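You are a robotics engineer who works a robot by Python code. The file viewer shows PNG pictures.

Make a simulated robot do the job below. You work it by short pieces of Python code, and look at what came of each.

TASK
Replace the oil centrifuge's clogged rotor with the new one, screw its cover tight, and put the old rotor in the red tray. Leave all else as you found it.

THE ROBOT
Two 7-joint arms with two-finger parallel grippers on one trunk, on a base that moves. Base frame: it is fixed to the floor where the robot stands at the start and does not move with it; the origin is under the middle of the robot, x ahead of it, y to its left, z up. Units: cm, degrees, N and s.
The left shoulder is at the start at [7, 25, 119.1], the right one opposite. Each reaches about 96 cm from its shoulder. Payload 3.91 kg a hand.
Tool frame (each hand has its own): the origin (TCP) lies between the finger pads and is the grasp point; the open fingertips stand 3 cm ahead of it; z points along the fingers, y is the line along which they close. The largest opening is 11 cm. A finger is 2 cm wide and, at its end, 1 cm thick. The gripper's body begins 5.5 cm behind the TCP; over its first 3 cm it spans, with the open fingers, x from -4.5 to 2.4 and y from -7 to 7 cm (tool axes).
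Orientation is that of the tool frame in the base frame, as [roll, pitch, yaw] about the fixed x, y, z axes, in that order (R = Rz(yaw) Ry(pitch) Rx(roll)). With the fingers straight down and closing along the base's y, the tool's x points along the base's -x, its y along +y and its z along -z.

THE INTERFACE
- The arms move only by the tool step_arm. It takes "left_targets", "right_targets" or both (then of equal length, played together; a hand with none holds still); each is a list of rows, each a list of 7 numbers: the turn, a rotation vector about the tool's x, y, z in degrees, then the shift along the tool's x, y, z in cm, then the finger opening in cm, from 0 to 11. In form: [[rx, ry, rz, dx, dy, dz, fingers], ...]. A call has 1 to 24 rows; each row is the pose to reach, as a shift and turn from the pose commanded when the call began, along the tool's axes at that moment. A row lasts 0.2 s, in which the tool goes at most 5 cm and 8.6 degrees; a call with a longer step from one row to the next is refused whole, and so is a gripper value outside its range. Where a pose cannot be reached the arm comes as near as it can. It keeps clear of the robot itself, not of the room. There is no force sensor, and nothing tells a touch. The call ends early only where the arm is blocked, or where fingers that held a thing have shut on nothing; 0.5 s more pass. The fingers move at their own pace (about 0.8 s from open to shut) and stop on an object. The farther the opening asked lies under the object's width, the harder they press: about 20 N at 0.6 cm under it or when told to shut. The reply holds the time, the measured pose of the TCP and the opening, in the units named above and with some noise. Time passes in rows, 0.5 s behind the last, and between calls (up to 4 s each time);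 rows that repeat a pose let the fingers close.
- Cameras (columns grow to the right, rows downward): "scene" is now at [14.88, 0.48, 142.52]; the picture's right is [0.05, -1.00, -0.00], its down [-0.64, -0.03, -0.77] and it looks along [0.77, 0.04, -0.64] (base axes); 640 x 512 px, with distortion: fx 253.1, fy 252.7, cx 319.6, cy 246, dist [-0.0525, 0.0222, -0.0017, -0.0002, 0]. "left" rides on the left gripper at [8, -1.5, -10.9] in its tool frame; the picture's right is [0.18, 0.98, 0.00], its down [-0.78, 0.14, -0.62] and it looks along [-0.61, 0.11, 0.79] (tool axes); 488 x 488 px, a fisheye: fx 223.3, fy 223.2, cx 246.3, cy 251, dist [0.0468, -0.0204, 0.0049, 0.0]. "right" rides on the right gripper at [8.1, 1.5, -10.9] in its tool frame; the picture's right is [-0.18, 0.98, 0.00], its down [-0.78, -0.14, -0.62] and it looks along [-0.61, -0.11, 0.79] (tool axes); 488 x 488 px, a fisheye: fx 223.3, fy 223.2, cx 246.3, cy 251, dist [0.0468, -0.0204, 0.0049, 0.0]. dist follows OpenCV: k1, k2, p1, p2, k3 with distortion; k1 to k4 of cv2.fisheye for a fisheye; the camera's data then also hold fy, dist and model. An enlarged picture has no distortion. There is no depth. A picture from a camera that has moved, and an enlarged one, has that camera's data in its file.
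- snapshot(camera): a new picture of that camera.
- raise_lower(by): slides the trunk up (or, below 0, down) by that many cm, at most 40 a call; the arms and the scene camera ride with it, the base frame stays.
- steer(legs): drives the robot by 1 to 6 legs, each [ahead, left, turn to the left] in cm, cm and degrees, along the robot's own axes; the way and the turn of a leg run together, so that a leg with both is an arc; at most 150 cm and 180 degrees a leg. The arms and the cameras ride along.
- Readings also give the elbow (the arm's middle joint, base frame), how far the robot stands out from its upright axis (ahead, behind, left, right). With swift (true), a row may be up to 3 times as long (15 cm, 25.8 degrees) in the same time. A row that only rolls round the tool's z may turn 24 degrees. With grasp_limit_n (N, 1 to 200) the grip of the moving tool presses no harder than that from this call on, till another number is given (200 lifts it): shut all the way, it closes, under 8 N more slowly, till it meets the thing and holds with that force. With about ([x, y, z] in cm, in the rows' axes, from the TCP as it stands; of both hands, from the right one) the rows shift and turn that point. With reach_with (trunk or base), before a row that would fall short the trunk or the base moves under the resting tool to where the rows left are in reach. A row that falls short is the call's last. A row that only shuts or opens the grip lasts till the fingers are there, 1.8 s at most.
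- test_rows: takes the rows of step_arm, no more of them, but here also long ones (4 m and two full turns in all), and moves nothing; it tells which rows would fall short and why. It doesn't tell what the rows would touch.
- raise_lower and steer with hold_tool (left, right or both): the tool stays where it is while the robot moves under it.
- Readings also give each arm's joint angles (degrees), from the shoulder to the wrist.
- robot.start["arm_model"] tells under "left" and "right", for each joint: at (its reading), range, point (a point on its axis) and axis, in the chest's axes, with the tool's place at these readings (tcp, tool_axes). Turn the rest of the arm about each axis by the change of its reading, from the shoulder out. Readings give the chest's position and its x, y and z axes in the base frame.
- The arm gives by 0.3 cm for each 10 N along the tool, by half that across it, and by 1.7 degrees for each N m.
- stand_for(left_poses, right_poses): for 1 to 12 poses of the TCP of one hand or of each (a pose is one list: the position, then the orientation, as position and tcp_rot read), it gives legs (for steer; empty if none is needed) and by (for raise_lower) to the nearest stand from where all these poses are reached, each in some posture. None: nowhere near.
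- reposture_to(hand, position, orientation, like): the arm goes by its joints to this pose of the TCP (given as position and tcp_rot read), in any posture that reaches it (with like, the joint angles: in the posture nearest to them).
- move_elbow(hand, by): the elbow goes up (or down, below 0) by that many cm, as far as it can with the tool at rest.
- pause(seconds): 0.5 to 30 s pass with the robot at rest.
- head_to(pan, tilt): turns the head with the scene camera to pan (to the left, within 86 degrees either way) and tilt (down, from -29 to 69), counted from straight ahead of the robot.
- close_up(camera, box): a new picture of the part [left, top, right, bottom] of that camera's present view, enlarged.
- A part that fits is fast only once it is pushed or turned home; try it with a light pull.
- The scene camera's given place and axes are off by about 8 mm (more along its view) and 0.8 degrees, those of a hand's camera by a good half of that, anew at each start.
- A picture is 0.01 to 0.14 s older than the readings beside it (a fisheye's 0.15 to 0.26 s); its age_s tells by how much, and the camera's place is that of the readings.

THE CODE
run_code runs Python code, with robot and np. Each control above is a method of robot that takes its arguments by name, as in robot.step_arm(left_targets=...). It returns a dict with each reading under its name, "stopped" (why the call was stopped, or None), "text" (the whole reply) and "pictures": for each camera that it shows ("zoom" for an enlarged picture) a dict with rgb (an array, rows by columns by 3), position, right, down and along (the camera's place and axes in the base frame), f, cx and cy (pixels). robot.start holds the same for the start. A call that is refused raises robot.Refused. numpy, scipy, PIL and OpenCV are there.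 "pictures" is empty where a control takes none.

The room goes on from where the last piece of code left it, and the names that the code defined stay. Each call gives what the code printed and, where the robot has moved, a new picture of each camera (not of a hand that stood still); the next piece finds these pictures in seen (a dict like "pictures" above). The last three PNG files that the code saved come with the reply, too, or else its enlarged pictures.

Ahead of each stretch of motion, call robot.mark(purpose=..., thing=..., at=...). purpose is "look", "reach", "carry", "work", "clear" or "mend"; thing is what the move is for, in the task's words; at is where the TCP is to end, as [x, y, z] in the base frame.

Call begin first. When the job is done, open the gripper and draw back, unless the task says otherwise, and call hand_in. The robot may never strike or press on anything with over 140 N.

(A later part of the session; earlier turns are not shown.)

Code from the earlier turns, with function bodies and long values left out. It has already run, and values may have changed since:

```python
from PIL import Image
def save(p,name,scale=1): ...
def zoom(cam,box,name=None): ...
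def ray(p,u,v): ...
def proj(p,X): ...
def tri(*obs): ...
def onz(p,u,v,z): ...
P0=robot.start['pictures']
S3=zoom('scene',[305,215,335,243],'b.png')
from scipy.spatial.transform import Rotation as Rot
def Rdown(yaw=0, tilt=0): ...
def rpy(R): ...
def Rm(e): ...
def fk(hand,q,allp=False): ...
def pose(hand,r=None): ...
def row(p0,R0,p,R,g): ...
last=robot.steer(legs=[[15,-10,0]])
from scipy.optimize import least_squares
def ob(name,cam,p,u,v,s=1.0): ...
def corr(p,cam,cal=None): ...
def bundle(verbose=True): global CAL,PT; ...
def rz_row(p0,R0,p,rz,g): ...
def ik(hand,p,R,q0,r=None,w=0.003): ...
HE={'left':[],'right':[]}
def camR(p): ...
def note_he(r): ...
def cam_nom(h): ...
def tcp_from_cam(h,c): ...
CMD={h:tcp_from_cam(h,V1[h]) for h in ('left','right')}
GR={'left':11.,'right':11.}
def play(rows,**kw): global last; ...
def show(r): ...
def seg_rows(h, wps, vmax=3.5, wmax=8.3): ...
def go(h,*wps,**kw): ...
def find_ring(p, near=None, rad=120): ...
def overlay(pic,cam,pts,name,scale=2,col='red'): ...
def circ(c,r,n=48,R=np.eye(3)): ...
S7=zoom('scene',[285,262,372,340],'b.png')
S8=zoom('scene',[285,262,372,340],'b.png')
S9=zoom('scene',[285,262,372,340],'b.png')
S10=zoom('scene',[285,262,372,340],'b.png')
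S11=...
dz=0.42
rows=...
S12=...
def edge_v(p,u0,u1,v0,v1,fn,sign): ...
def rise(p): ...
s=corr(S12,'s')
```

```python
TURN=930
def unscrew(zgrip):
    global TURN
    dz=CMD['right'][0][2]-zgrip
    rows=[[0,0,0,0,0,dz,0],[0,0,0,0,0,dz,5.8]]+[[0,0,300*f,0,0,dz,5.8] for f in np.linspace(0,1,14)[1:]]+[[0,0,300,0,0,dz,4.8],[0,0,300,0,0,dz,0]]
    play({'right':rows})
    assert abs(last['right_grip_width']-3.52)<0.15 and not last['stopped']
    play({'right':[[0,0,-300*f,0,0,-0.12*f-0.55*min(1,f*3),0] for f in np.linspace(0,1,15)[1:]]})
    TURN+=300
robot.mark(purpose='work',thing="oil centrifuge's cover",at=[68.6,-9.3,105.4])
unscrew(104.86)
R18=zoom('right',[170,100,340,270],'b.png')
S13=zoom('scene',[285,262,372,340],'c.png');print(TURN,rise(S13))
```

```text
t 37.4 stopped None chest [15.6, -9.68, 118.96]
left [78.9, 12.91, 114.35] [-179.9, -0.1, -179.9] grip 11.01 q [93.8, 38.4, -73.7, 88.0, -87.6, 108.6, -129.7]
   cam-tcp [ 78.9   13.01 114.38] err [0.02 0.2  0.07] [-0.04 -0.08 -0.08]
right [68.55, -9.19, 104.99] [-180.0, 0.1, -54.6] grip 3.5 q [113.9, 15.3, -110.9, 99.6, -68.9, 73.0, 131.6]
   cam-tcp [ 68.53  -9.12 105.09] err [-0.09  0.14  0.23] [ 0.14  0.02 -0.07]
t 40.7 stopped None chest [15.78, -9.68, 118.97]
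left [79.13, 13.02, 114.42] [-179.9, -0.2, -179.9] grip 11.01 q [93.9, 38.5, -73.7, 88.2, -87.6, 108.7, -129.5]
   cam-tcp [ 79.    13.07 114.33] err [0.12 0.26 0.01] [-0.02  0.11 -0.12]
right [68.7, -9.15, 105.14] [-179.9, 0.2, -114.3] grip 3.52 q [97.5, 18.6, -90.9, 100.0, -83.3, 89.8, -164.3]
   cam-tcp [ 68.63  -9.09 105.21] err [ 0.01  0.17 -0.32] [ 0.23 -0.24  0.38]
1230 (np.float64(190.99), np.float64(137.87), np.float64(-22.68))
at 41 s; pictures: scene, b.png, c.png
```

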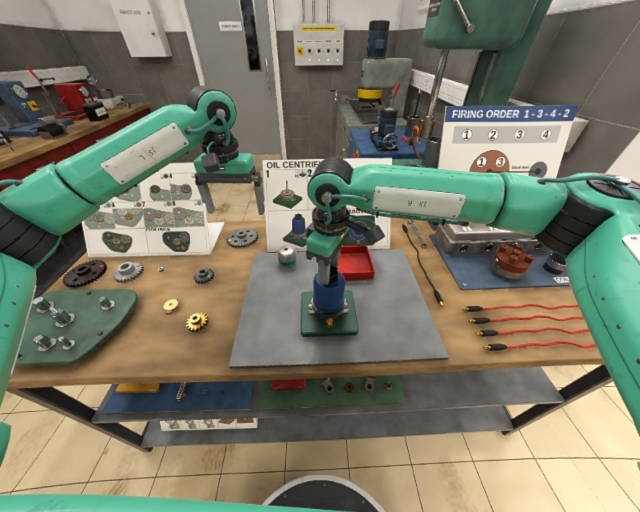

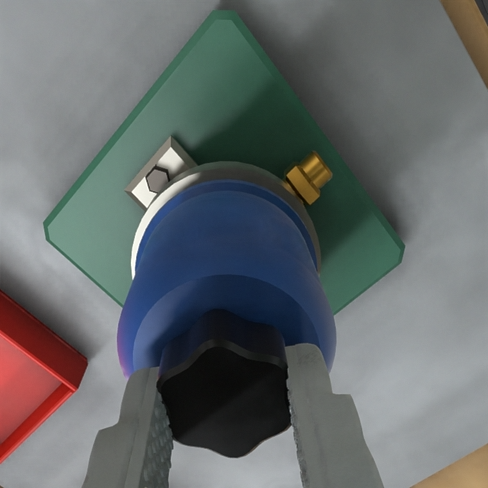

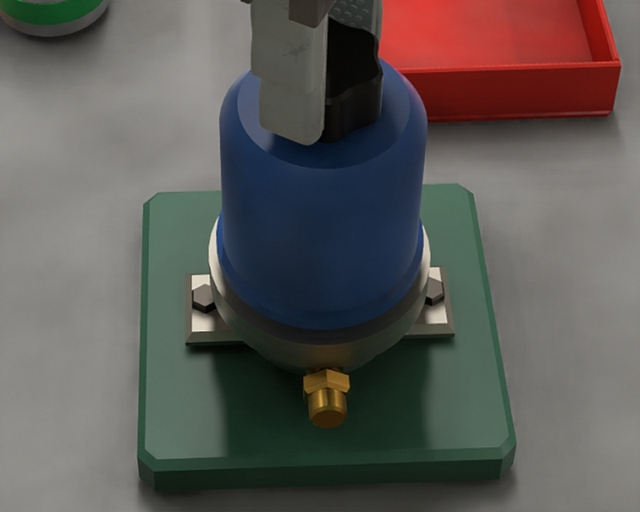

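```python
play({'right':[[0,0,0,0,0,-0.4,0]]})
R19=zoom('right',[170,100,340,270],'b.png')
S14=zoom('scene',[285,262,372,340],'c.png');print(TURN,rise(S14))
```

```text
t 41.3 stopped None chest [15.77, -9.73, 118.97]
left [78.96, 12.98, 114.3] [-180.0, -0.2, -179.9] grip 11.01 q [93.9, 38.5, -73.7, 88.2, -87.6, 108.7, -129.5]
   cam-tcp [ 78.99  12.88 114.26] err [ 0.11  0.07 -0.05] [-0.1   0.05 -0.09]
right [68.67, -9.23, 105.2] [-179.9, 0.2, -114.2] grip 3.52 q [97.6, 18.5, -90.8, 99.9, -83.1, 90.0, -164.4]
   cam-tcp [ 68.66  -9.19 105.29] err [ 0.04  0.07 -0.64] [ 0.28 -0.16  0.36]
1230 (np.float64(190.9), np.float64(137.45), np.float64(-22.87))
at 41 s; pictures: scene, b.png, c.png
```

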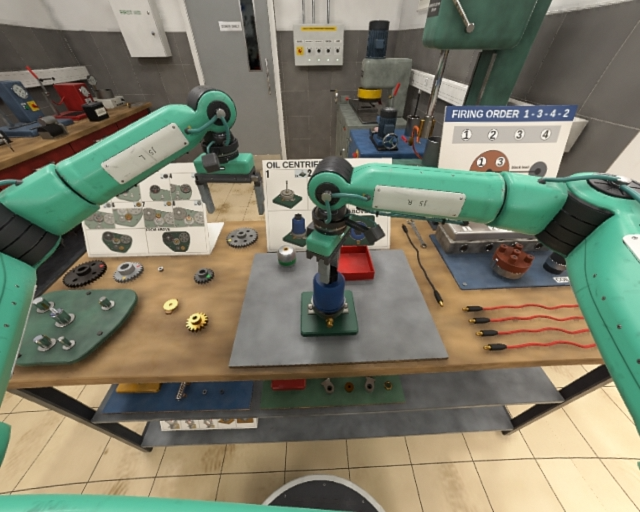

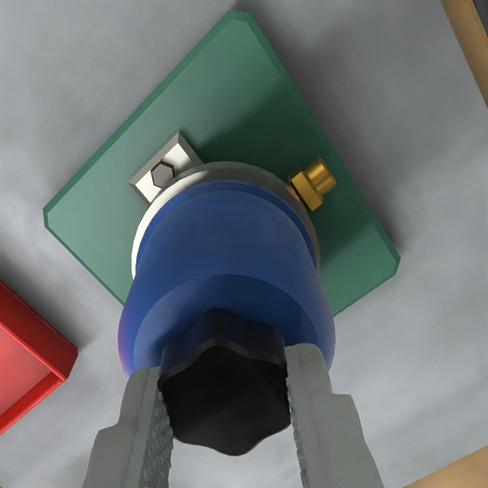

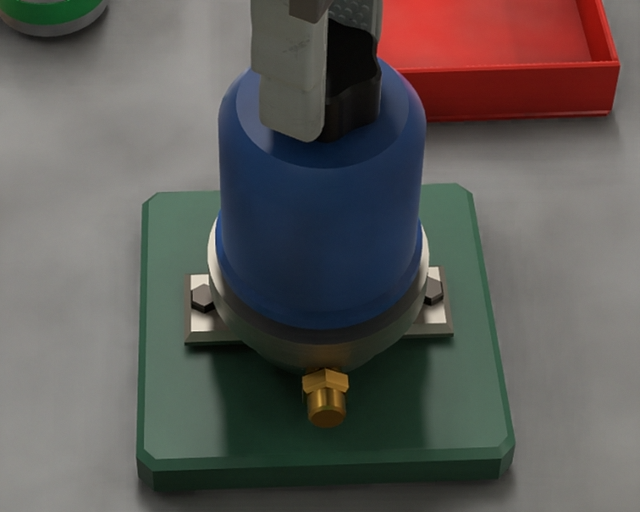

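```python
robot.mark(purpose='work',thing="oil centrifuge's cover",at=[68.6,-9.3,105.5])
unscrew(104.92)
S15=zoom('scene',[285,262,372,340],'c.png');print(TURN,rise(S15))
```

```text
t 45.9 stopped None chest [15.68, -9.88, 119.14]
left [78.96, 12.97, 114.38] [-180.0, -0.1, -179.9] grip 11.01 q [93.8, 38.4, -73.8, 88.0, -87.7, 108.6, -129.6]
   cam-tcp [ 78.86  12.87 114.36] err [-0.02  0.05  0.04] [-0.17  0.08 -0.02]
right [68.59, -9.15, 104.95] [179.9, 0.1, -54.5] grip 3.52 q [112.2, 15.8, -108.9, 99.4, -70.5, 74.9, 132.0]
   cam-tcp [ 68.53  -9.15 105.06] err [-0.09  0.11  0.14] [0.05 0.21 0.16]
t 49.2 stopped None chest [15.71, -9.89, 119.14]
left [78.98, 12.96, 114.36] [-180.0, -0.1, -179.9] grip 11.01 q [93.8, 38.5, -73.8, 88.0, -87.7, 108.6, -129.6]
   cam-tcp [ 78.87  12.86 114.33] err [-0.01  0.05  0.02] [-0.16  0.1  -0.02]
right [68.62, -9.31, 105.61] [-179.9, 0.3, -114.1] grip 3.52 q [96.8, 18.6, -89.5, 99.8, -83.7, 91.2, -164.4]
   cam-tcp [ 68.66  -9.36 105.69] err [ 0.04 -0.1   0.1 ] [ 0.23 -0.26  0.38]
1530 (np.float64(191.09), np.float64(152.62), np.float64(-9.35))
at 49 s; pictures: scene, right, c.png
```

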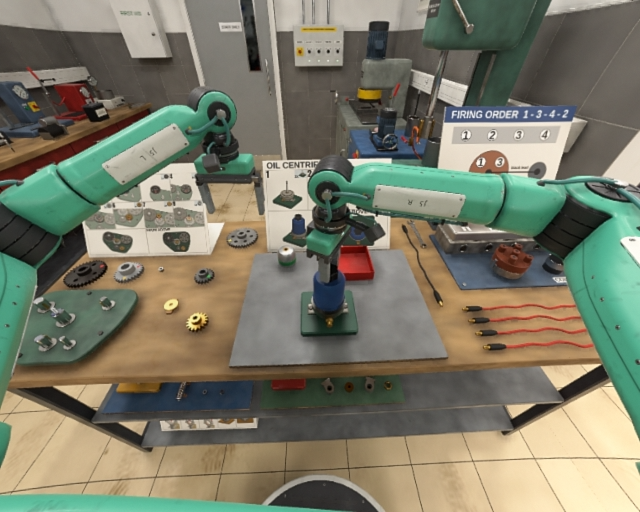

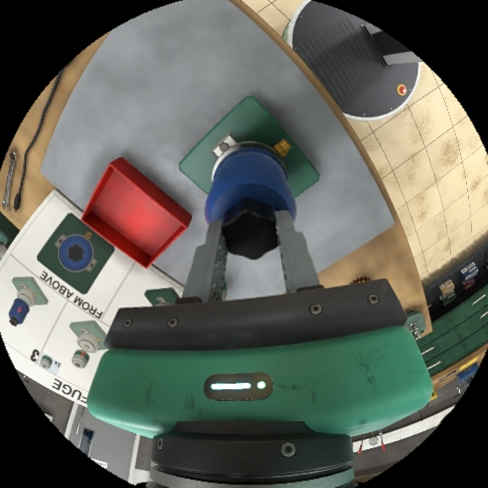

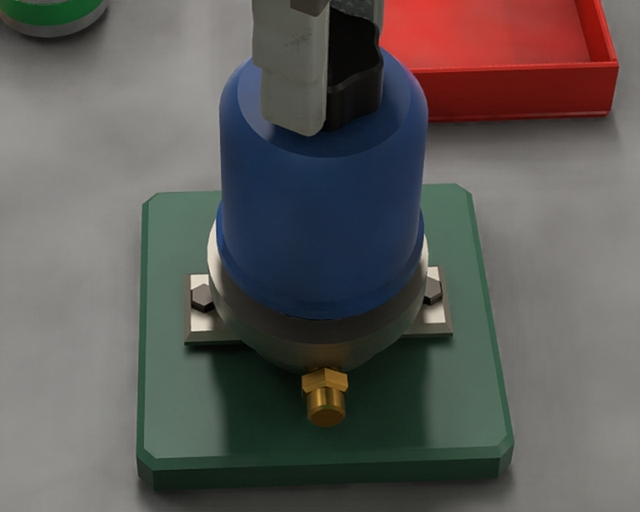

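```python
R20=zoom('right',[170,100,340,270]);COVER_CMD=(CMD['right'][0].copy(),CMD['right'][1].copy());print(COVER_CMD[0],rpy(COVER_CMD[1]))
def virt(h,p,R):
    t,Rc=cam_nom(h);q={k:v for k,v in P0[h].items() if k!='rgb'};q['position']=np.array(p)+R@t;q['right'],q['down'],q['along']=(R@Rc).T;return q
for p,y in (([62,-32,115.5],20),([66,-33,115.5],25),([68,-34,115.5],30),([70,-34,115.5],40),([68,-34,115.5],10)):
    print(p,y,proj(virt('right',p,Rdown(y)),[[68.6,-9.25,z] for z in (94,102,109)]).round(0).tolist())
```

```text
[ 68.62  -9.26 105.59] [-180.     0.  -114.6]
[62, -32, 115.5] 20 [[364.0, 222.0], [384.0, 249.0], [405.0, 280.0]]
[66, -33, 115.5] 25 [[371.0, 213.0], [393.0, 239.0], [416.0, 270.0]]
[68, -34, 115.5] 30 [[374.0, 215.0], [396.0, 241.0], [419.0, 272.0]]
[70, -34, 115.5] 40 [[367.0, 225.0], [387.0, 252.0], [408.0, 284.0]]
[68, -34, 115.5] 10 [[395.0, 173.0], [423.0, 193.0], [455.0, 219.0]]
at 49 s; pictures: 128_zoom.png
```

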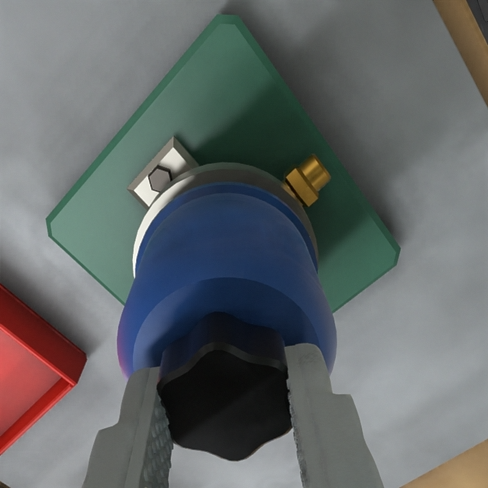

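```python
robot.mark(purpose='carry',thing="oil centrifuge's cover",at=[67,-34,112])
Rc_=CMD['right'][1]
go('right',([68.6,-9.24,107.6],Rc_,0,1.0),([68.6,-9.24,116],Rc_,0,2.1))
S16=zoom('scene',[285,245,372,340],'c.png')
```

```text
t 51.1 stopped None chest [15.63, -9.88, 119.05]
left [78.98, 12.96, 114.37] [-180.0, -0.1, -179.9] grip 11.01 q [93.7, 38.5, -73.8, 88.0, -87.7, 108.5, -129.7]
   cam-tcp [ 78.88  12.86 114.35] err [-0.01  0.05  0.03] [-0.16  0.08 -0.03]
right [68.31, -9.05, 115.94] [-180.0, 0.2, -114.5] grip 3.52 q [104.5, 17.3, -83.9, 95.5, -75.4, 98.6, -165.4]
   cam-tcp [ 68.37  -9.22 116.14] err [-0.23  0.02  0.14] [ 0.21 -0.19 -0.03]
at 51 s; pictures: scene, right, c.png
```

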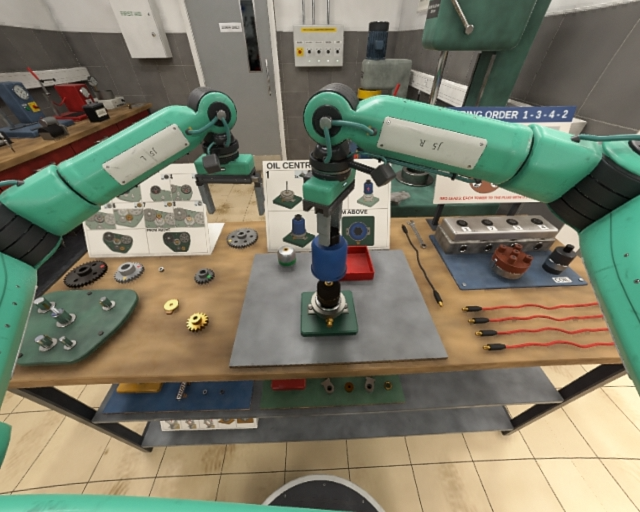

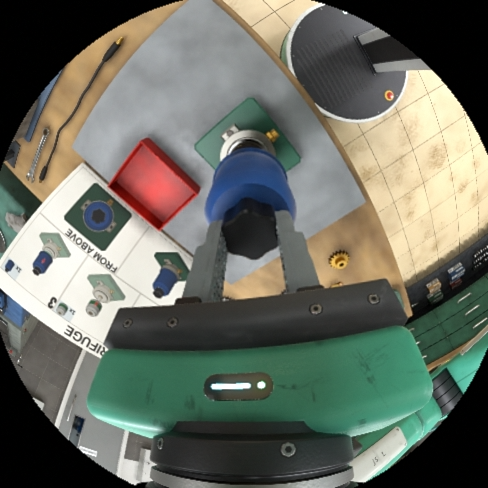

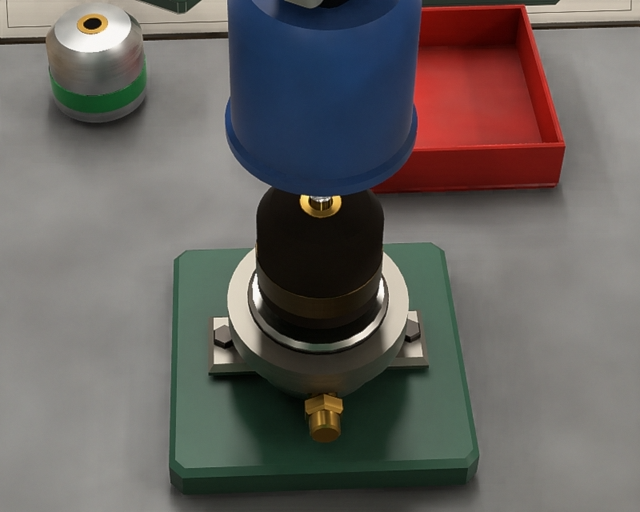

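```python
def ease(n):
    t=np.linspace(0,1,n+1)[1:];return 0.5*t+0.5*(3*t**2-2*t**3)
def line_rows(h,p,R,g,n):
    p0,R0=CMD[h];rv=Rot.from_matrix(R0.T@R).as_rotvec(degrees=True);g0=GR[h]
    return [row(p0,R0,p0+f*(np.array(p)-p0),R0@Rot.from_rotvec(rv*f,degrees=True).as_matrix(),float(g0+f*(g-g0))) for f in ease(n)]
robot.mark(purpose='reach',thing="clogged rotor",at=[68.6,-9.25,98])
rows={'right':line_rows('right',[67,-34,114],Rdown(15),0,9),'left':line_rows('left',[68.6,-9.25,107],Rdown(0),8.5,9)}
print(robot.test_rows(left_targets=rows['left'],right_targets=rows['right'])['text'])
play(rows)
```

```text
every row is in reach
t 54.0 stopped None chest [15.68, -9.99, 119.11]
left [68.44, -9.32, 107.15] [-179.8, -0.2, 179.7] grip 8.51 q [94.3, 19.8, -84.1, 100.2, -84.7, 96.2, -99.4]
   cam-tcp [ 68.51  -9.24 107.15] err [-0.09  0.01  0.15] [-0.14  0.15 -0.2 ]
right [66.92, -34.18, 114.17] [179.9, -0.1, -164.7] grip 3.52 q [106.3, 51.8, -88.1, 111.7, -75.1, 99.8, -133.9]
   cam-tcp [ 66.82 -34.21 114.13] err [-0.18 -0.21  0.13] [-0.01  0.11  0.28]
at 54 s; pictures: scene, right, left
```

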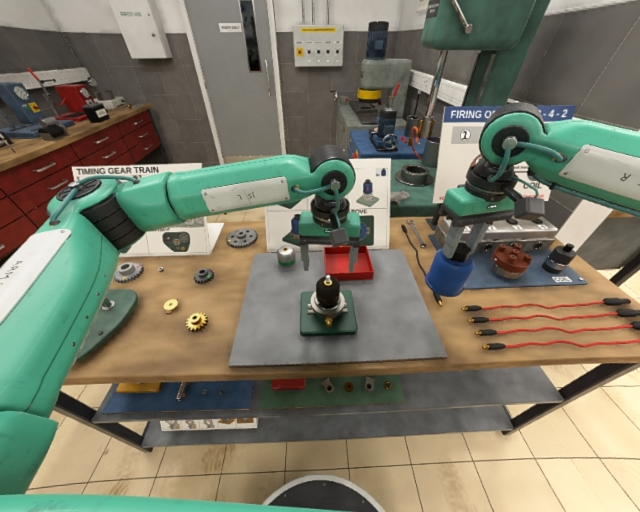

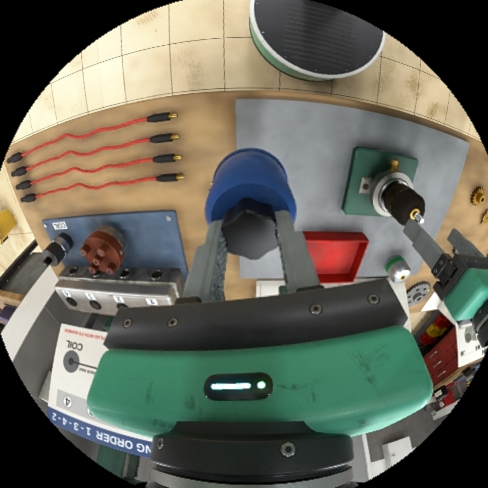

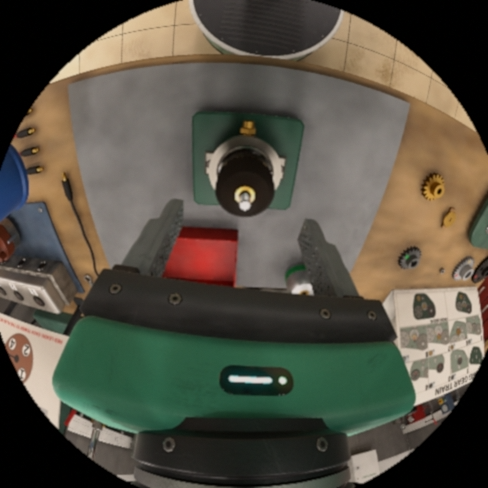

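```python
V4=dict(seen)
S17=zoom('scene',[295,265,360,330],'a.png')
L9=zoom('left',[188,105,308,225],'b.png')
R21=zoom('right',[355,155,440,240],'c.png')
for n,p,c_ in (('s',S17,'s'),('l',L9,'l'),('r',R21,'r')): print(n,proj(corr(p,c_),[[68.6,-9.25,z] for z in (99,100,101,102,103)]).round(1).tolist())
```

```text
s [[320.8, 151.2], [321.2, 128.3], [321.7, 104.8], [322.1, 80.9], [322.6, 56.4]]
l [[232.7, 372.7], [232.5, 388.3], [232.3, 405.4], [232.1, 423.9], [231.9, 444.2]]
r [[263.1, 324.4], [281.1, 335.7], [300.2, 347.7], [320.4, 360.4], [342.0, 373.9]]
at 54 s; pictures: a.png, b.png, c.png
```

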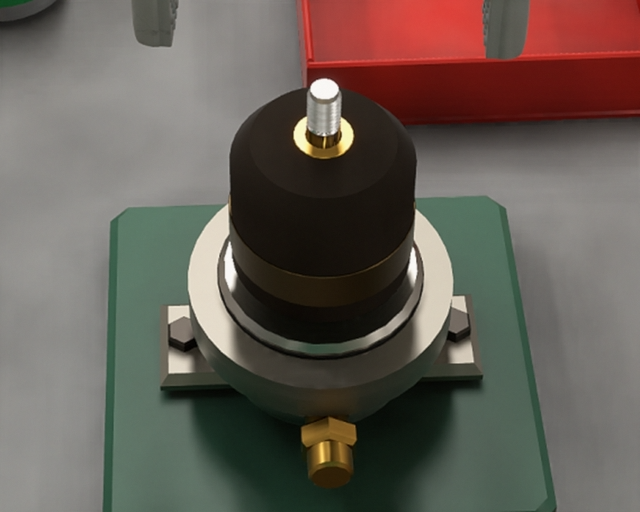

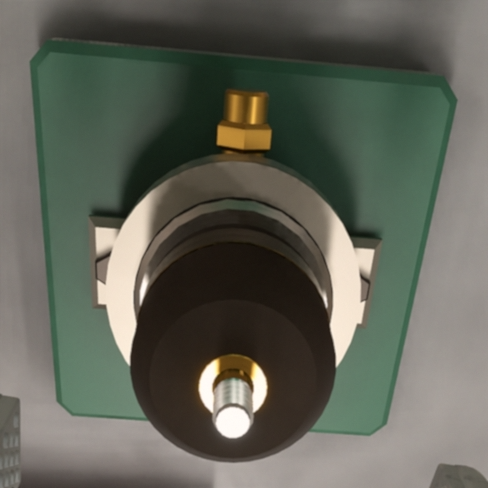

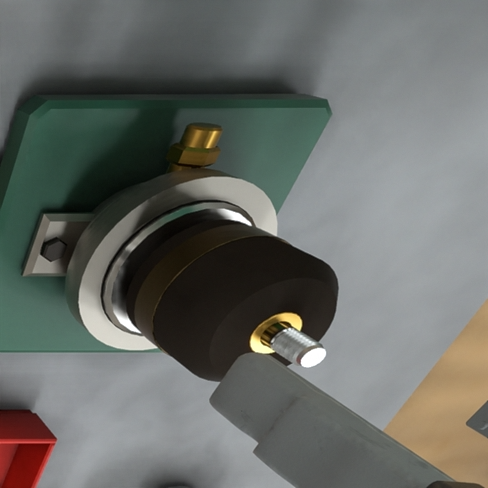

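```python
for n,l in {'tip':[('s',S17,324.5,89),('l',L9,232,422),('r',R21,313,357)],'oring':[('s',S17,323.5,136),('l',L9,233,385),('r',R21,276,333)],
 'boltR':[('r',R21,54.5,250)],'matFL':[('l',V4['left'],410,101),('r',V4['right'],469.5,141)],'matFR':[('l',V4['left'],68,83),('r',V4['right'],236,99)],
 'trayFL':[('r',R21,56,440)]}.items():
    for cam,p,u,v in l: ob(n,cam,p,u,v)
bundle()
for nm,p,cm,c0,uvs in (('spindle',S17,'s',100.8,[(307,110),(341,110)]),('tipflat',S17,'s',101.7,[(311,89),(338,89)]),('ring',S17,'s',99.75,[(293,136),(354,136)]),('body',S17,'s',98.3,[(230,165),(416,165)]),('bore',S3,'s',92.9,[(298,155),(343,155)]),('nring',S3,'s',92.9,[(282,156),(359,156)])):
    print(nm,np.linalg.norm(onz(corr(p,cm),*uvs[0],c0)-onz(corr(p,cm),*uvs[1],c0)))
for h in HE: print(h,np.mean([x[0] for x in HE[h]],0).round(3),np.std([x[0] for x in HE[h]],0).round(3), Rot.from_matrix(np.mean([x[1] for x in HE[h]],0)@cam_nom(h)[1].T).as_rotvec(degrees=True).round(3))
Lf=zoom('left',[140,130,350,300])
p,R=tcp_from_cam('left',Lf)
tips=[p+R@np.array([x,y,z]) for x in (-1,1) for y in (-4.255,4.255,5.255,-5.255) for z in (3,2,1,0)]
overlay(Lf,'l',tips+circ(PT['tip'],.4,12)+circ(PT['oring'],.87,16),'a.png')
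```

```text
s [ 0.22 -0.25 -0.8   0.08 -0.16  0.26] [0.19 0.26 0.22 0.17 0.15 0.14]
l [ 0.09  0.12  0.28 -0.17 -0.13  0.45] [0.09 0.17 0.22 0.16 0.15 0.12]
r [-0.16 -0.22 -0.06  0.16 -0.62 -0.28] [0.06 0.16 0.21 0.11 0.08 0.1 ]
boltL [68.33 -4.89 90.54] [0.07 0.08 0.29]
boltR [ 69.02 -13.65  90.64] [0.04 0.04 0.28]
gearY [64.56 24.18 87.71] [0.12 0.15 0.35]
knob [ 68.6   -9.24 103.01] [0.04 0.04 0.26]
matBL [91.28 15.75 87.33] [0.16 0.11 0.33]
matFL [53.7  12.24 87.37] [0.1  0.11 0.3 ]
matFR [ 58.12 -37.07  87.34] [0.09 0.11 0.34]
nip [63.02 -9.77 91.07] [0.08 0.06 0.29]
oring [68.6  -9.27 99.74] [0.06 0.07 0.28]
rotor [87.6   4.32 92.9 ] [0.09 0.07 0.28]
tip [ 68.65  -9.28 101.7 ] [0.06 0.08 0.27]
trayBL [91.83 -7.37 90.64] [0.2  0.1  0.38]
trayFL [79.86 -8.65 90.99] [0.11 0.13 0.34]
trayFR [ 81.43 -22.27  90.56] [0.09 0.08 0.31]
rms 0.73 [('matFL', 'r', [0.4, -2.0]), ('boltR', 'r', [0.3, -2.6])]
spindle 0.9912618221237012
tipflat 0.7710382610480493
ring 1.7922611416866676
body 5.556563686308292
bore 1.0611785900591846
nring 1.8317477992343811
left [  8.004  -1.491 -10.884] [0.094 0.09  0.051] [ 0.026 -0.03  -0.03 ]
right [  8.079   1.512 -10.938] [0.061 0.073 0.069] [ 0.007 -0.024  0.054]
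at 54 s; pictures: a.png
```

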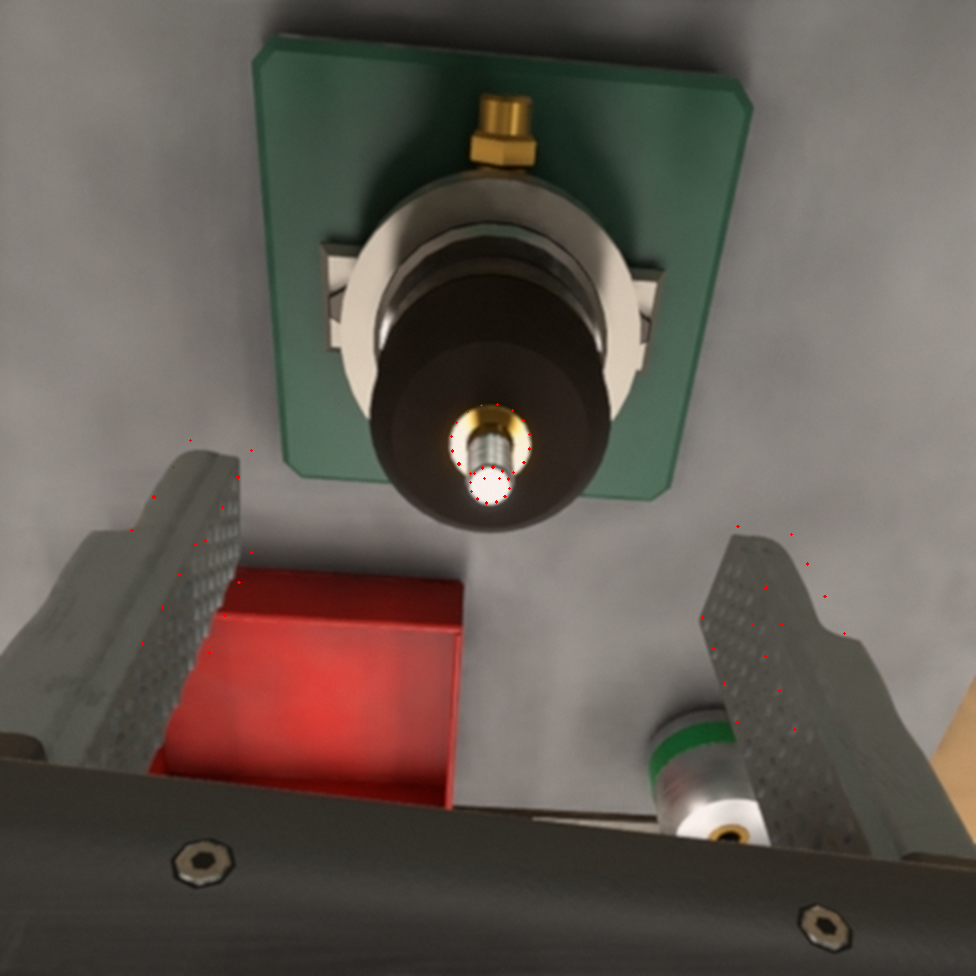

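```python
G=np.array([68.63,-9.22,98.15])
go('left',(G,Rdown(0),7.4,2.3),(G,Rdown(0),0))
```

```text
t 56.7 stopped None chest [15.66, -10.01, 119.11]
left [68.43, -9.19, 98.35] [179.8, 0.0, 179.7] grip 5.67 q [87.5, 20.2, -89.2, 101.3, -92.5, 90.5, -99.3]
   cam-tcp [68.46 -9.27 98.34] err [-0.17 -0.05  0.19] [ 0.26 -0.08 -0.13]
right [66.82, -34.15, 114.04] [179.9, 0.0, -164.7] grip 3.52 q [106.3, 51.7, -88.1, 111.8, -75.1, 99.8, -133.8]
   cam-tcp [ 66.8  -34.17 114.05] err [-0.2  -0.17  0.05] [ 0.08 -0.01  0.3 ]
at 57 s; pictures: scene, left
```

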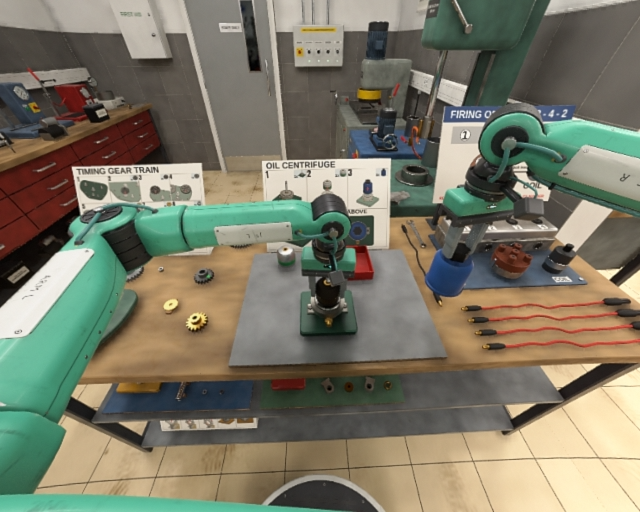

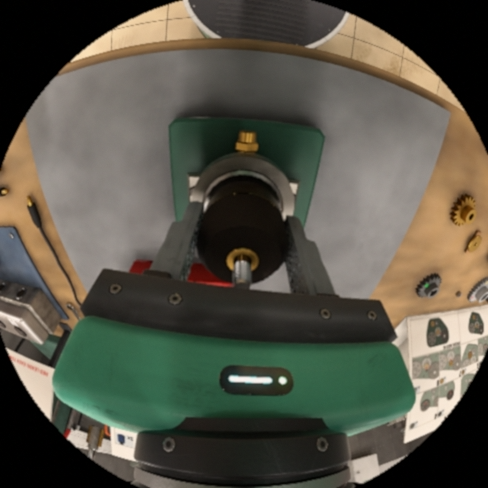

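```python
LB=[165,110,325,290];RB=[355,155,440,240];SB=[295,265,360,330]
L10=zoom('left',LB,'a.png');R22=zoom('right',RB,'b.png');S18=zoom('scene',SB,'c.png');L10b=zoom('left',[205,225,285,305])
print(tcp_from_cam('left',L10)[0],rpy(tcp_from_cam('left',L10)[1]))
```

```text
[68.45886961 -9.26955691 98.33811534] [1.79743822e+02 8.13021186e-02 1.79870187e+02]
at 57 s; pictures: a.png, b.png, c.png
```

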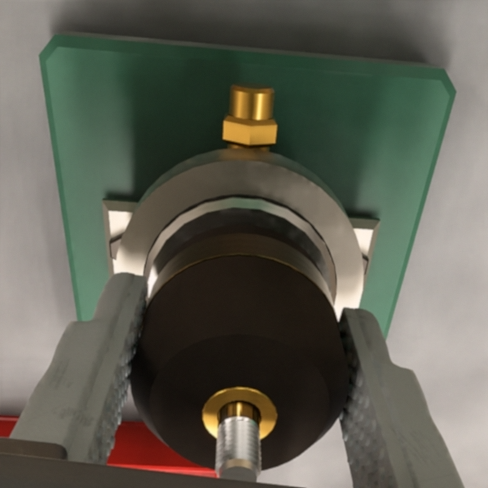

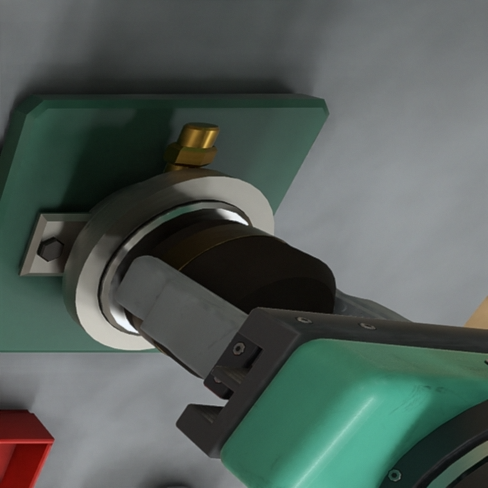

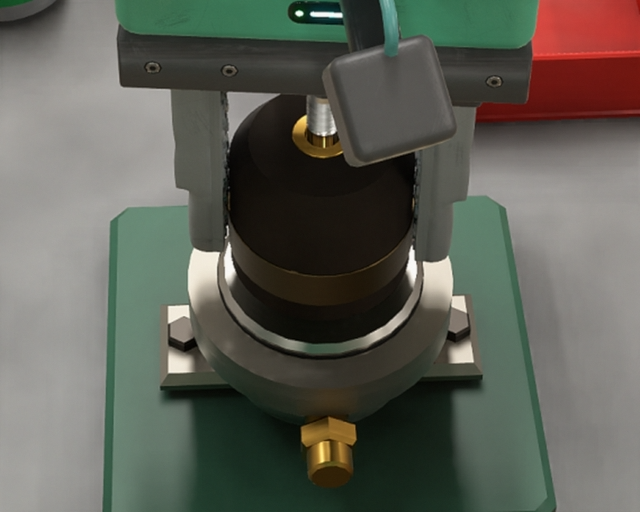

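```python
robot.mark(purpose='carry',thing="clogged rotor",at=[86,-14.8,91.8])
go('left',(G+[0,0,1],Rdown(0),0,1),(G+[0,0,9.6],Rdown(0),0,1.5))
```

```text
t 58.5 stopped None chest [15.69, -10.0, 119.11]
left [68.48, -9.19, 108.02] [179.8, 0.1, 179.7] grip 5.67 q [94.6, 19.6, -83.4, 100.1, -84.6, 97.4, -99.4]
   cam-tcp [ 68.61  -9.32 107.96] err [-0.02 -0.1   0.21] [ 0.19 -0.24 -0.27]
right [66.84, -34.15, 114.03] [179.9, 0.0, -164.7] grip 3.52 q [106.3, 51.7, -88.1, 111.8, -75.1, 99.8, -133.8]
   cam-tcp [ 66.82 -34.18 114.04] err [-0.18 -0.18  0.04] [ 0.08 -0.    0.3 ]
at 58 s; pictures: scene, left
```

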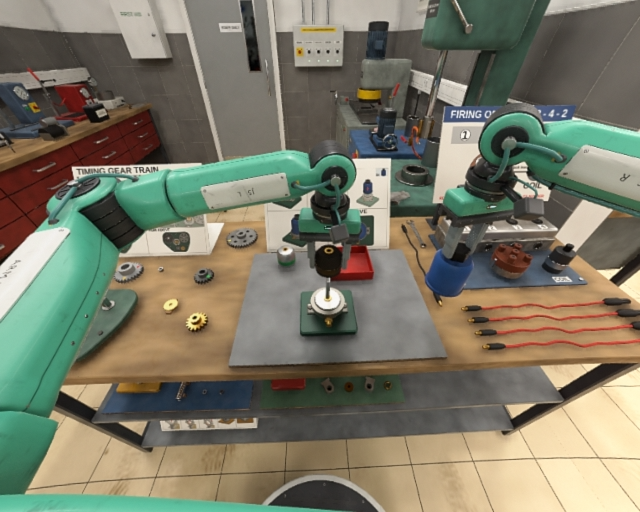

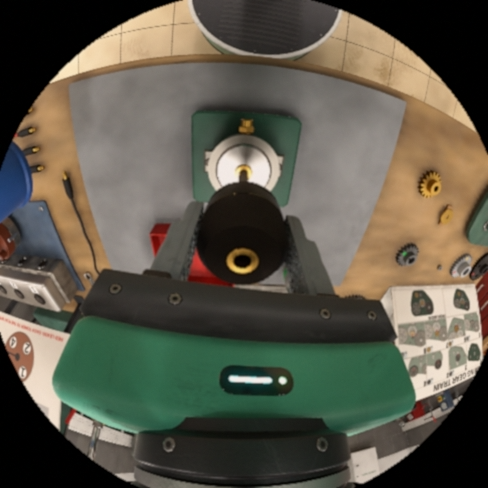

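```python
RB2=[370,165,465,260];SB2=[295,240,360,305]
L11=zoom('left',LB,'a.png');R23=zoom('right',RB2,'b.png');S19=zoom('scene',SB2,'c.png');L11b=zoom('left',[205,225,285,305])
print(tcp_from_cam('left',L11)[0],rpy(tcp_from_cam('left',L11)[1]))
```

```text
[ 68.61184764  -9.32195649 107.95821777] [179.81099147   0.23641841 179.73181936]
at 58 s; pictures: a.png, b.png, c.png
```

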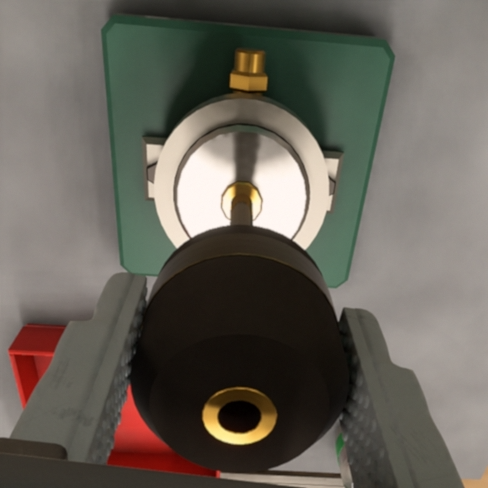

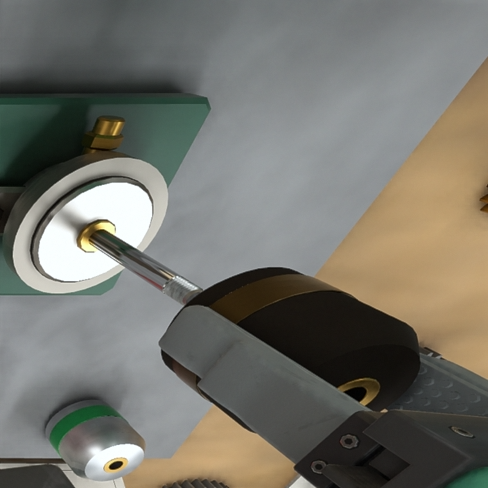

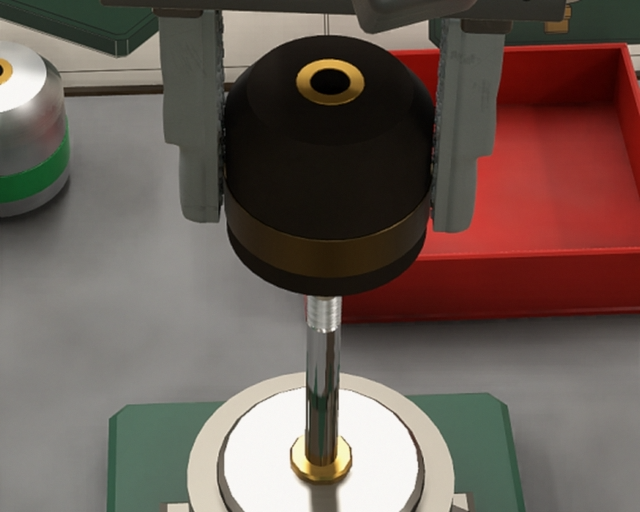

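```python
from scipy.interpolate import PchipInterpolator
def curve_rows(h,pts,R,g,step=3.0,gfrac=1.0):
    p0,R0=CMD[h];P=np.array([p0]+[list(x) for x in pts],float)
    s=np.r_[0,np.cumsum(np.linalg.norm(np.diff(P,axis=0),axis=1))];f=PchipInterpolator(s/s[-1],P)
    rv=Rot.from_matrix(R0.T@R).as_rotvec(degrees=True);n=int(np.ceil(max(s[-1]/step,np.linalg.norm(rv)/6.6)));g0=GR[h]
    return [row(p0,R0,f(t),R0@Rot.from_rotvec(rv*t,degrees=True).as_matrix(),float(g0+min(1,t/gfrac)*(g-g0))) for t in ease(n)]
T=np.array([86.4,-14.8,91.6])
rows=curve_rows('left',[[75,-11.2,107.3],[83.5,-13.9,102.5],[86.4,-14.8,96.5],[86.4,-14.8,93]],Rdown(0),0)
rows+=[row(*CMD['left'],T+[0,0,0.6],Rdown(0),0),row(*CMD['left'],T,Rdown(0),0)]
t=robot.test_rows(left_targets=rows)['text'];print(t)
if t.startswith('every'): play({'left':rows})
S20=zoom('scene',[315,230,385,290],'a.png');R24=zoom('right',[295,210,385,300],'b.png')
```

```text
every row is in reach
t 61.2 stopped None chest [15.6, -10.03, 118.96]
left [86.28, -14.72, 91.98] [180.0, -0.2, 179.7] grip 5.67 q [83.5, 0.3, -90.9, 52.6, -94.7, 85.1, -127.8]
   cam-tcp [ 86.41 -14.74  92.06] err [0.01 0.06 0.46] [ 0.    0.01 -0.25]
right [66.83, -34.16, 114.04] [179.9, 0.0, -164.7] grip 3.52 q [106.3, 51.7, -88.1, 111.9, -75.1, 99.8, -133.6]
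   cam-tcp [ 66.81 -34.18 114.05] err [-0.19 -0.18  0.05] [ 0.08 -0.01  0.3 ]
at 61 s; pictures: scene, left, a.png, b.png
```

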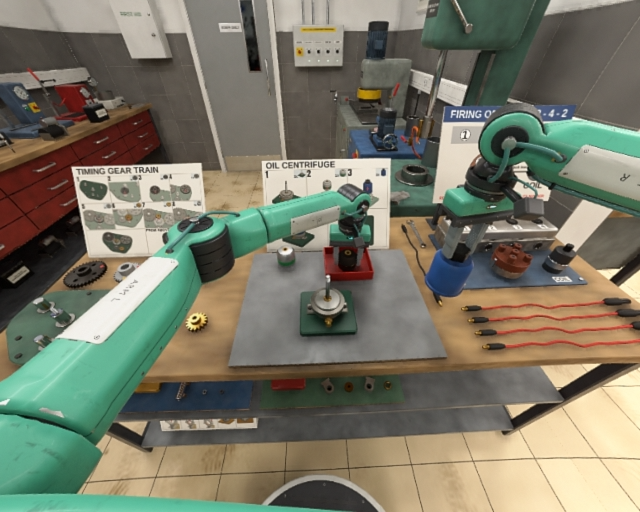

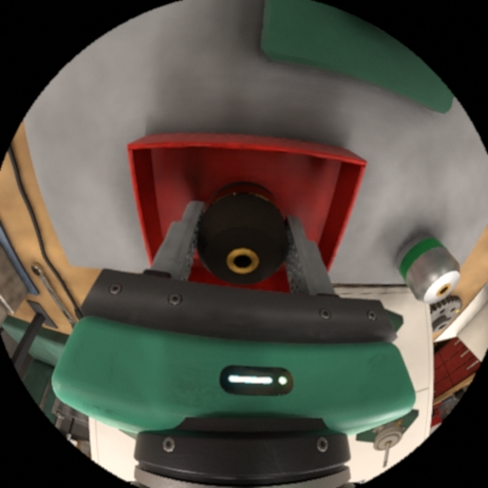

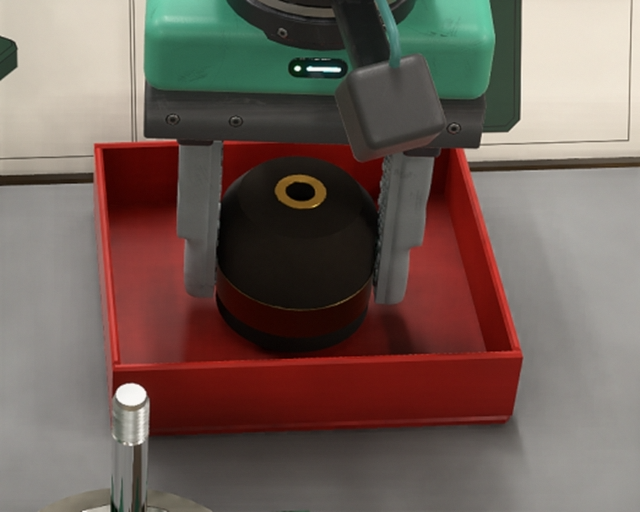

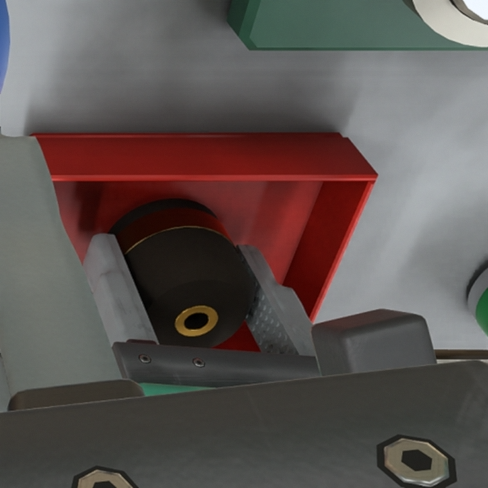

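```python
L12=zoom('left',[395,230,470,310])
e,_=find_ring(L12,proj(corr(L12,'l'),PT['rotor'])[0],50);print(e,proj(corr(L12,'l'),PT['rotor']))
robot.mark(purpose='clear',thing="clogged rotor",at=[86.4,-14.8,98.5])
go('left',(T+[0,0,.15],Rdown(0),0),(T+[0,0,.15],Rdown(0),8.2),(T+[0,0,6.5],Rdown(0),8.2,2.3))
robot.mark(purpose='reach',thing="new rotor",at=[87.5,4.3,91.5])
play({'left':curve_rows('left',[[86.5,-12,99.6],[87.3,1.5,99.3],[87.5,4.35,97]],Rdown(0),8.2)})
```

```text
((269.97186279296875, 308.9954528808594), (37.9224967956543, 87.8820571899414), 70.70361328125) [[281.73155943 305.43672728]]
t 62.8 stopped None chest [15.57, -10.03, 118.96]
left [86.39, -14.9, 98.43] [180.0, -0.2, 179.7] grip 8.14 q [88.2, 0.8, -88.8, 54.0, -92.2, 89.7, -127.2]
   cam-tcp [ 86.43 -14.93  98.42] err [ 0.03 -0.13  0.32] [ 0.    0.03 -0.22]
right [66.82, -34.19, 114.06] [179.8, 0.0, -164.7] grip 3.52 q [106.3, 51.7, -88.1, 111.8, -75.1, 99.8, -133.7]
   cam-tcp [ 66.8  -34.21 114.07] err [-0.2  -0.21  0.07] [ 0.09 -0.    0.31]
t 64.8 stopped None chest [15.57, -10.02, 119.09]
left [87.4, 4.34, 97.23] [180.0, -0.2, 179.7] grip 8.14 q [87.1, 23.5, -88.8, 68.9, -92.5, 89.0, -135.0]
   cam-tcp [87.42  4.29 97.2 ] err [-0.08 -0.06  0.2 ] [-0.05  0.12 -0.22]
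right [66.83, -34.15, 114.07] [179.9, 0.0, -164.7] grip 3.52 q [106.3, 51.8, -88.1, 111.8, -75.1, 99.8, -133.7]
   cam-tcp [ 66.81 -34.17 114.08] err [-0.19 -0.17  0.08] [ 0.06 -0.    0.3 ]
at 65 s; pictures: scene, left, 166_zoom.png
```

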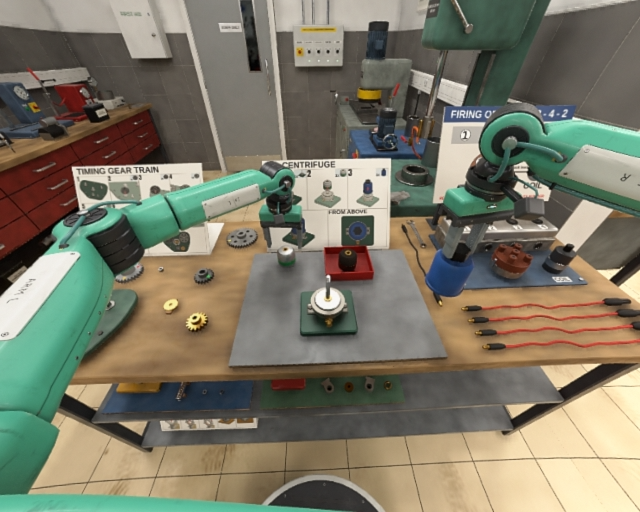

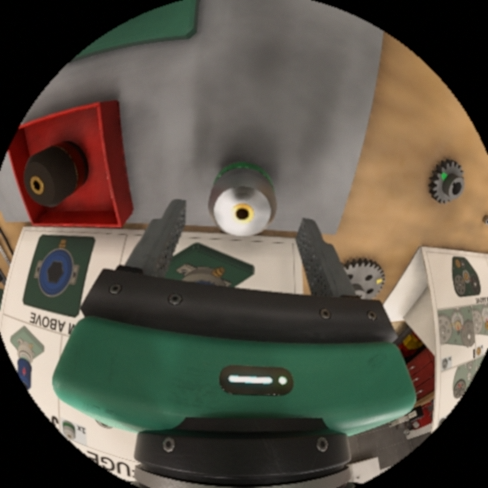

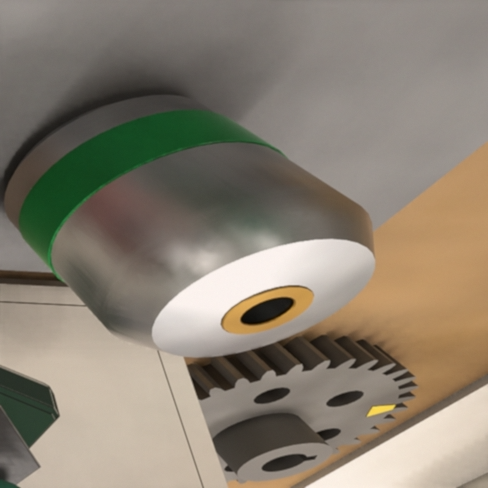

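```python
L13=zoom('left',[195,160,295,260],'a.png');S21=zoom('scene',[262,228,312,278],'b.png');R25=zoom('right',[378,246,420,288],'c.png')
for p,cm in ((L13,'l'),(S21,'s'),(R25,'r')):
    pr=proj(corr(p,cm),PT['rotor'])[0]
    try: print(find_ring(p,pr,70)[0],pr)
    except Exception as ex: print(ex,pr)
```

```text
((239.03041076660156, 269.0276794433594), (78.31464385986328, 96.33970642089844), 130.79702758789062) [246.92139762 268.39034156]
((304.8611755371094, 216.20480346679688), (38.21660614013672, 59.39203643798828), 84.86389923095703) [300.4058969  216.62173005]
((263.4875793457031, 325.310302734375), (38.298797607421875, 74.18911743164062), 69.68614959716797) [269.02895902 323.60239809]
at 65 s; pictures: a.png, b.png, c.png
```

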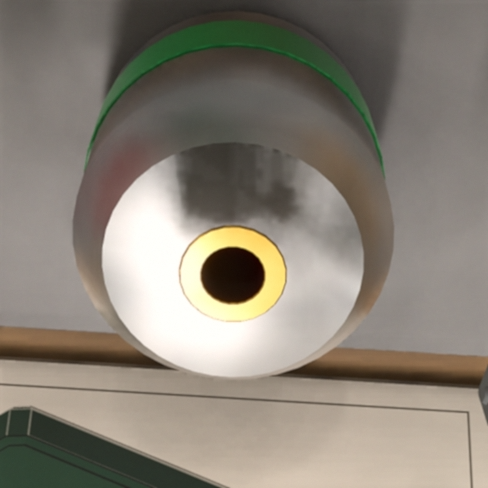

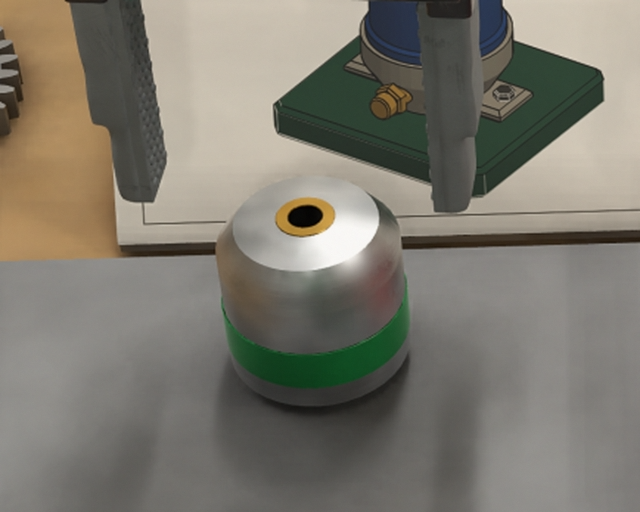

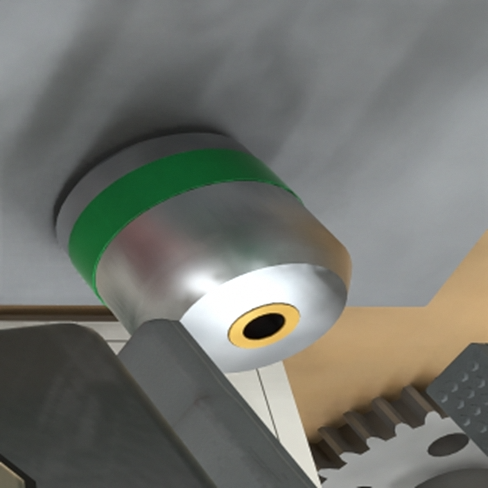

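```python
from scipy.ndimage import map_coordinates,gaussian_filter
def fit_circle(pic,cam,c0,r,normal=(0,0,1.),chan=lambda im:im[...,0],sign=1,w=0.15,n=72,fixz=False,fitr=False,ang=(0,360),it=3):
    # 3-D circle of known radius fitted to radial edges; sign=+1: brighter outward
    q=corr(pic,cam);im=gaussian_filter(chan(np.asarray(pic['rgb']).astype(float)),0.8)
    nz=np.array(normal,float);nz/=np.linalg.norm(nz);ex=np.cross([0,1,0],nz);ex/=np.linalg.norm(ex);ey=np.cross(nz,ex)
    c=np.array(c0,float)
    for k in range(it):
        pts=[]
        for t in np.radians(np.linspace(*ang,n,endpoint=False)):
            d=np.cos(t)*ex+np.sin(t)*ey;rr=np.linspace(r-w,r+w,81);uv=proj(q,c+rr[:,None]*d)
            g=np.gradient(map_coordinates(im,[uv[:,1],uv[:,0]],order=3,mode='nearest'));g=np.abs(g) if sign==0 else sign*g
            i=g.argmax()
            if 1<i<79: pts.append(uv[i])
        D=np.array([ray(q,*p)[1] for p in pts]);o=q['position']
        def res(x):
            cc=np.r_[x[:2],c[2]] if fixz else x[:3];X=o+D*(((cc-o)@nz)/(D@nz))[:,None]
            return np.linalg.norm(X-cc,axis=1)-(x[3] if fitr else r)
        s=least_squares(res,np.r_[c,r],loss='cauchy',f_scale=0.01)
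        c=np.r_[s.x[:2],c[2]] if fixz else s.x[:3]
        if fitr:r=s.x[3]
    return c,r,float(np.median(np.abs(s.fun))),len(pts)
def in_tool(pic,X,h='left'):
    p,R=tcp_from_cam(h,pic);return R.T@(np.array(X)-p)
for nm,pic,uv,z in (('old lifted',L11,(239,415),109.36),('new',L13,(233,274),92.9)):
    c0=onz(corr(pic,'l'),*uv,z)
    for kw in (dict(r=0.53,sign=1,fixz=True,fitr=True),dict(r=0.53,sign=1),dict(r=0.9,sign=-1,fixz=True,fitr=True,chan=lambda im:im[...,0]-im[...,2])):
        c_,r_,e_,n_=fit_circle(pic,'l',c0,**kw);print(nm,c_.round(3),round(r_,3),round(e_,4),n_,in_tool(pic,c_).round(3))
```

```text
old lifted [ 68.799  -9.465 109.36 ] 0.514 0.0038 72 [-0.193 -0.137 -1.401]
old lifted [ 69.052  -9.427 109.066] 0.53 0.0037 72 [-0.446 -0.099 -1.107]
old lifted [ 68.781  -9.465 109.36 ] 0.895 0.0075 72 [-0.176 -0.138 -1.402]
new [87.767  4.101 92.9  ] 0.53 0.0006 72 [-0.356 -0.184  4.301]
new [87.765  4.1   92.905] 0.53 0.0006 72 [-0.353 -0.184  4.296]
new [87.769  4.088 92.9  ] 0.894 0.0014 72 [-0.357 -0.197  4.301]
at 65 s; pictures: none, as the robot has not moved
```

```python
N=np.array([87.75,4.31,91.3])
go('left',(N,Rdown(0),7.0,2.0),(N,Rdown(0),6.2),(N,Rdown(0),0))
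```

```text
t 66.8 stopped None chest [15.57, -10.01, 119.09]
left [87.79, 4.37, 91.63] [179.9, -0.1, 179.7] grip 5.66 q [83.0, 22.6, -90.4, 66.6, -95.0, 84.5, -136.1]
   cam-tcp [87.66  4.42 91.59] err [-0.09  0.11  0.29] [ 0.06 -0.05 -0.33]
right [66.84, -34.15, 114.07] [179.9, 0.0, -164.7] grip 3.52 q [106.3, 51.8, -88.1, 111.8, -75.1, 99.8, -133.8]
   cam-tcp [ 66.82 -34.17 114.08] err [-0.18 -0.17  0.08] [ 0.06 -0.    0.29]
at 67 s; pictures: scene, left
```

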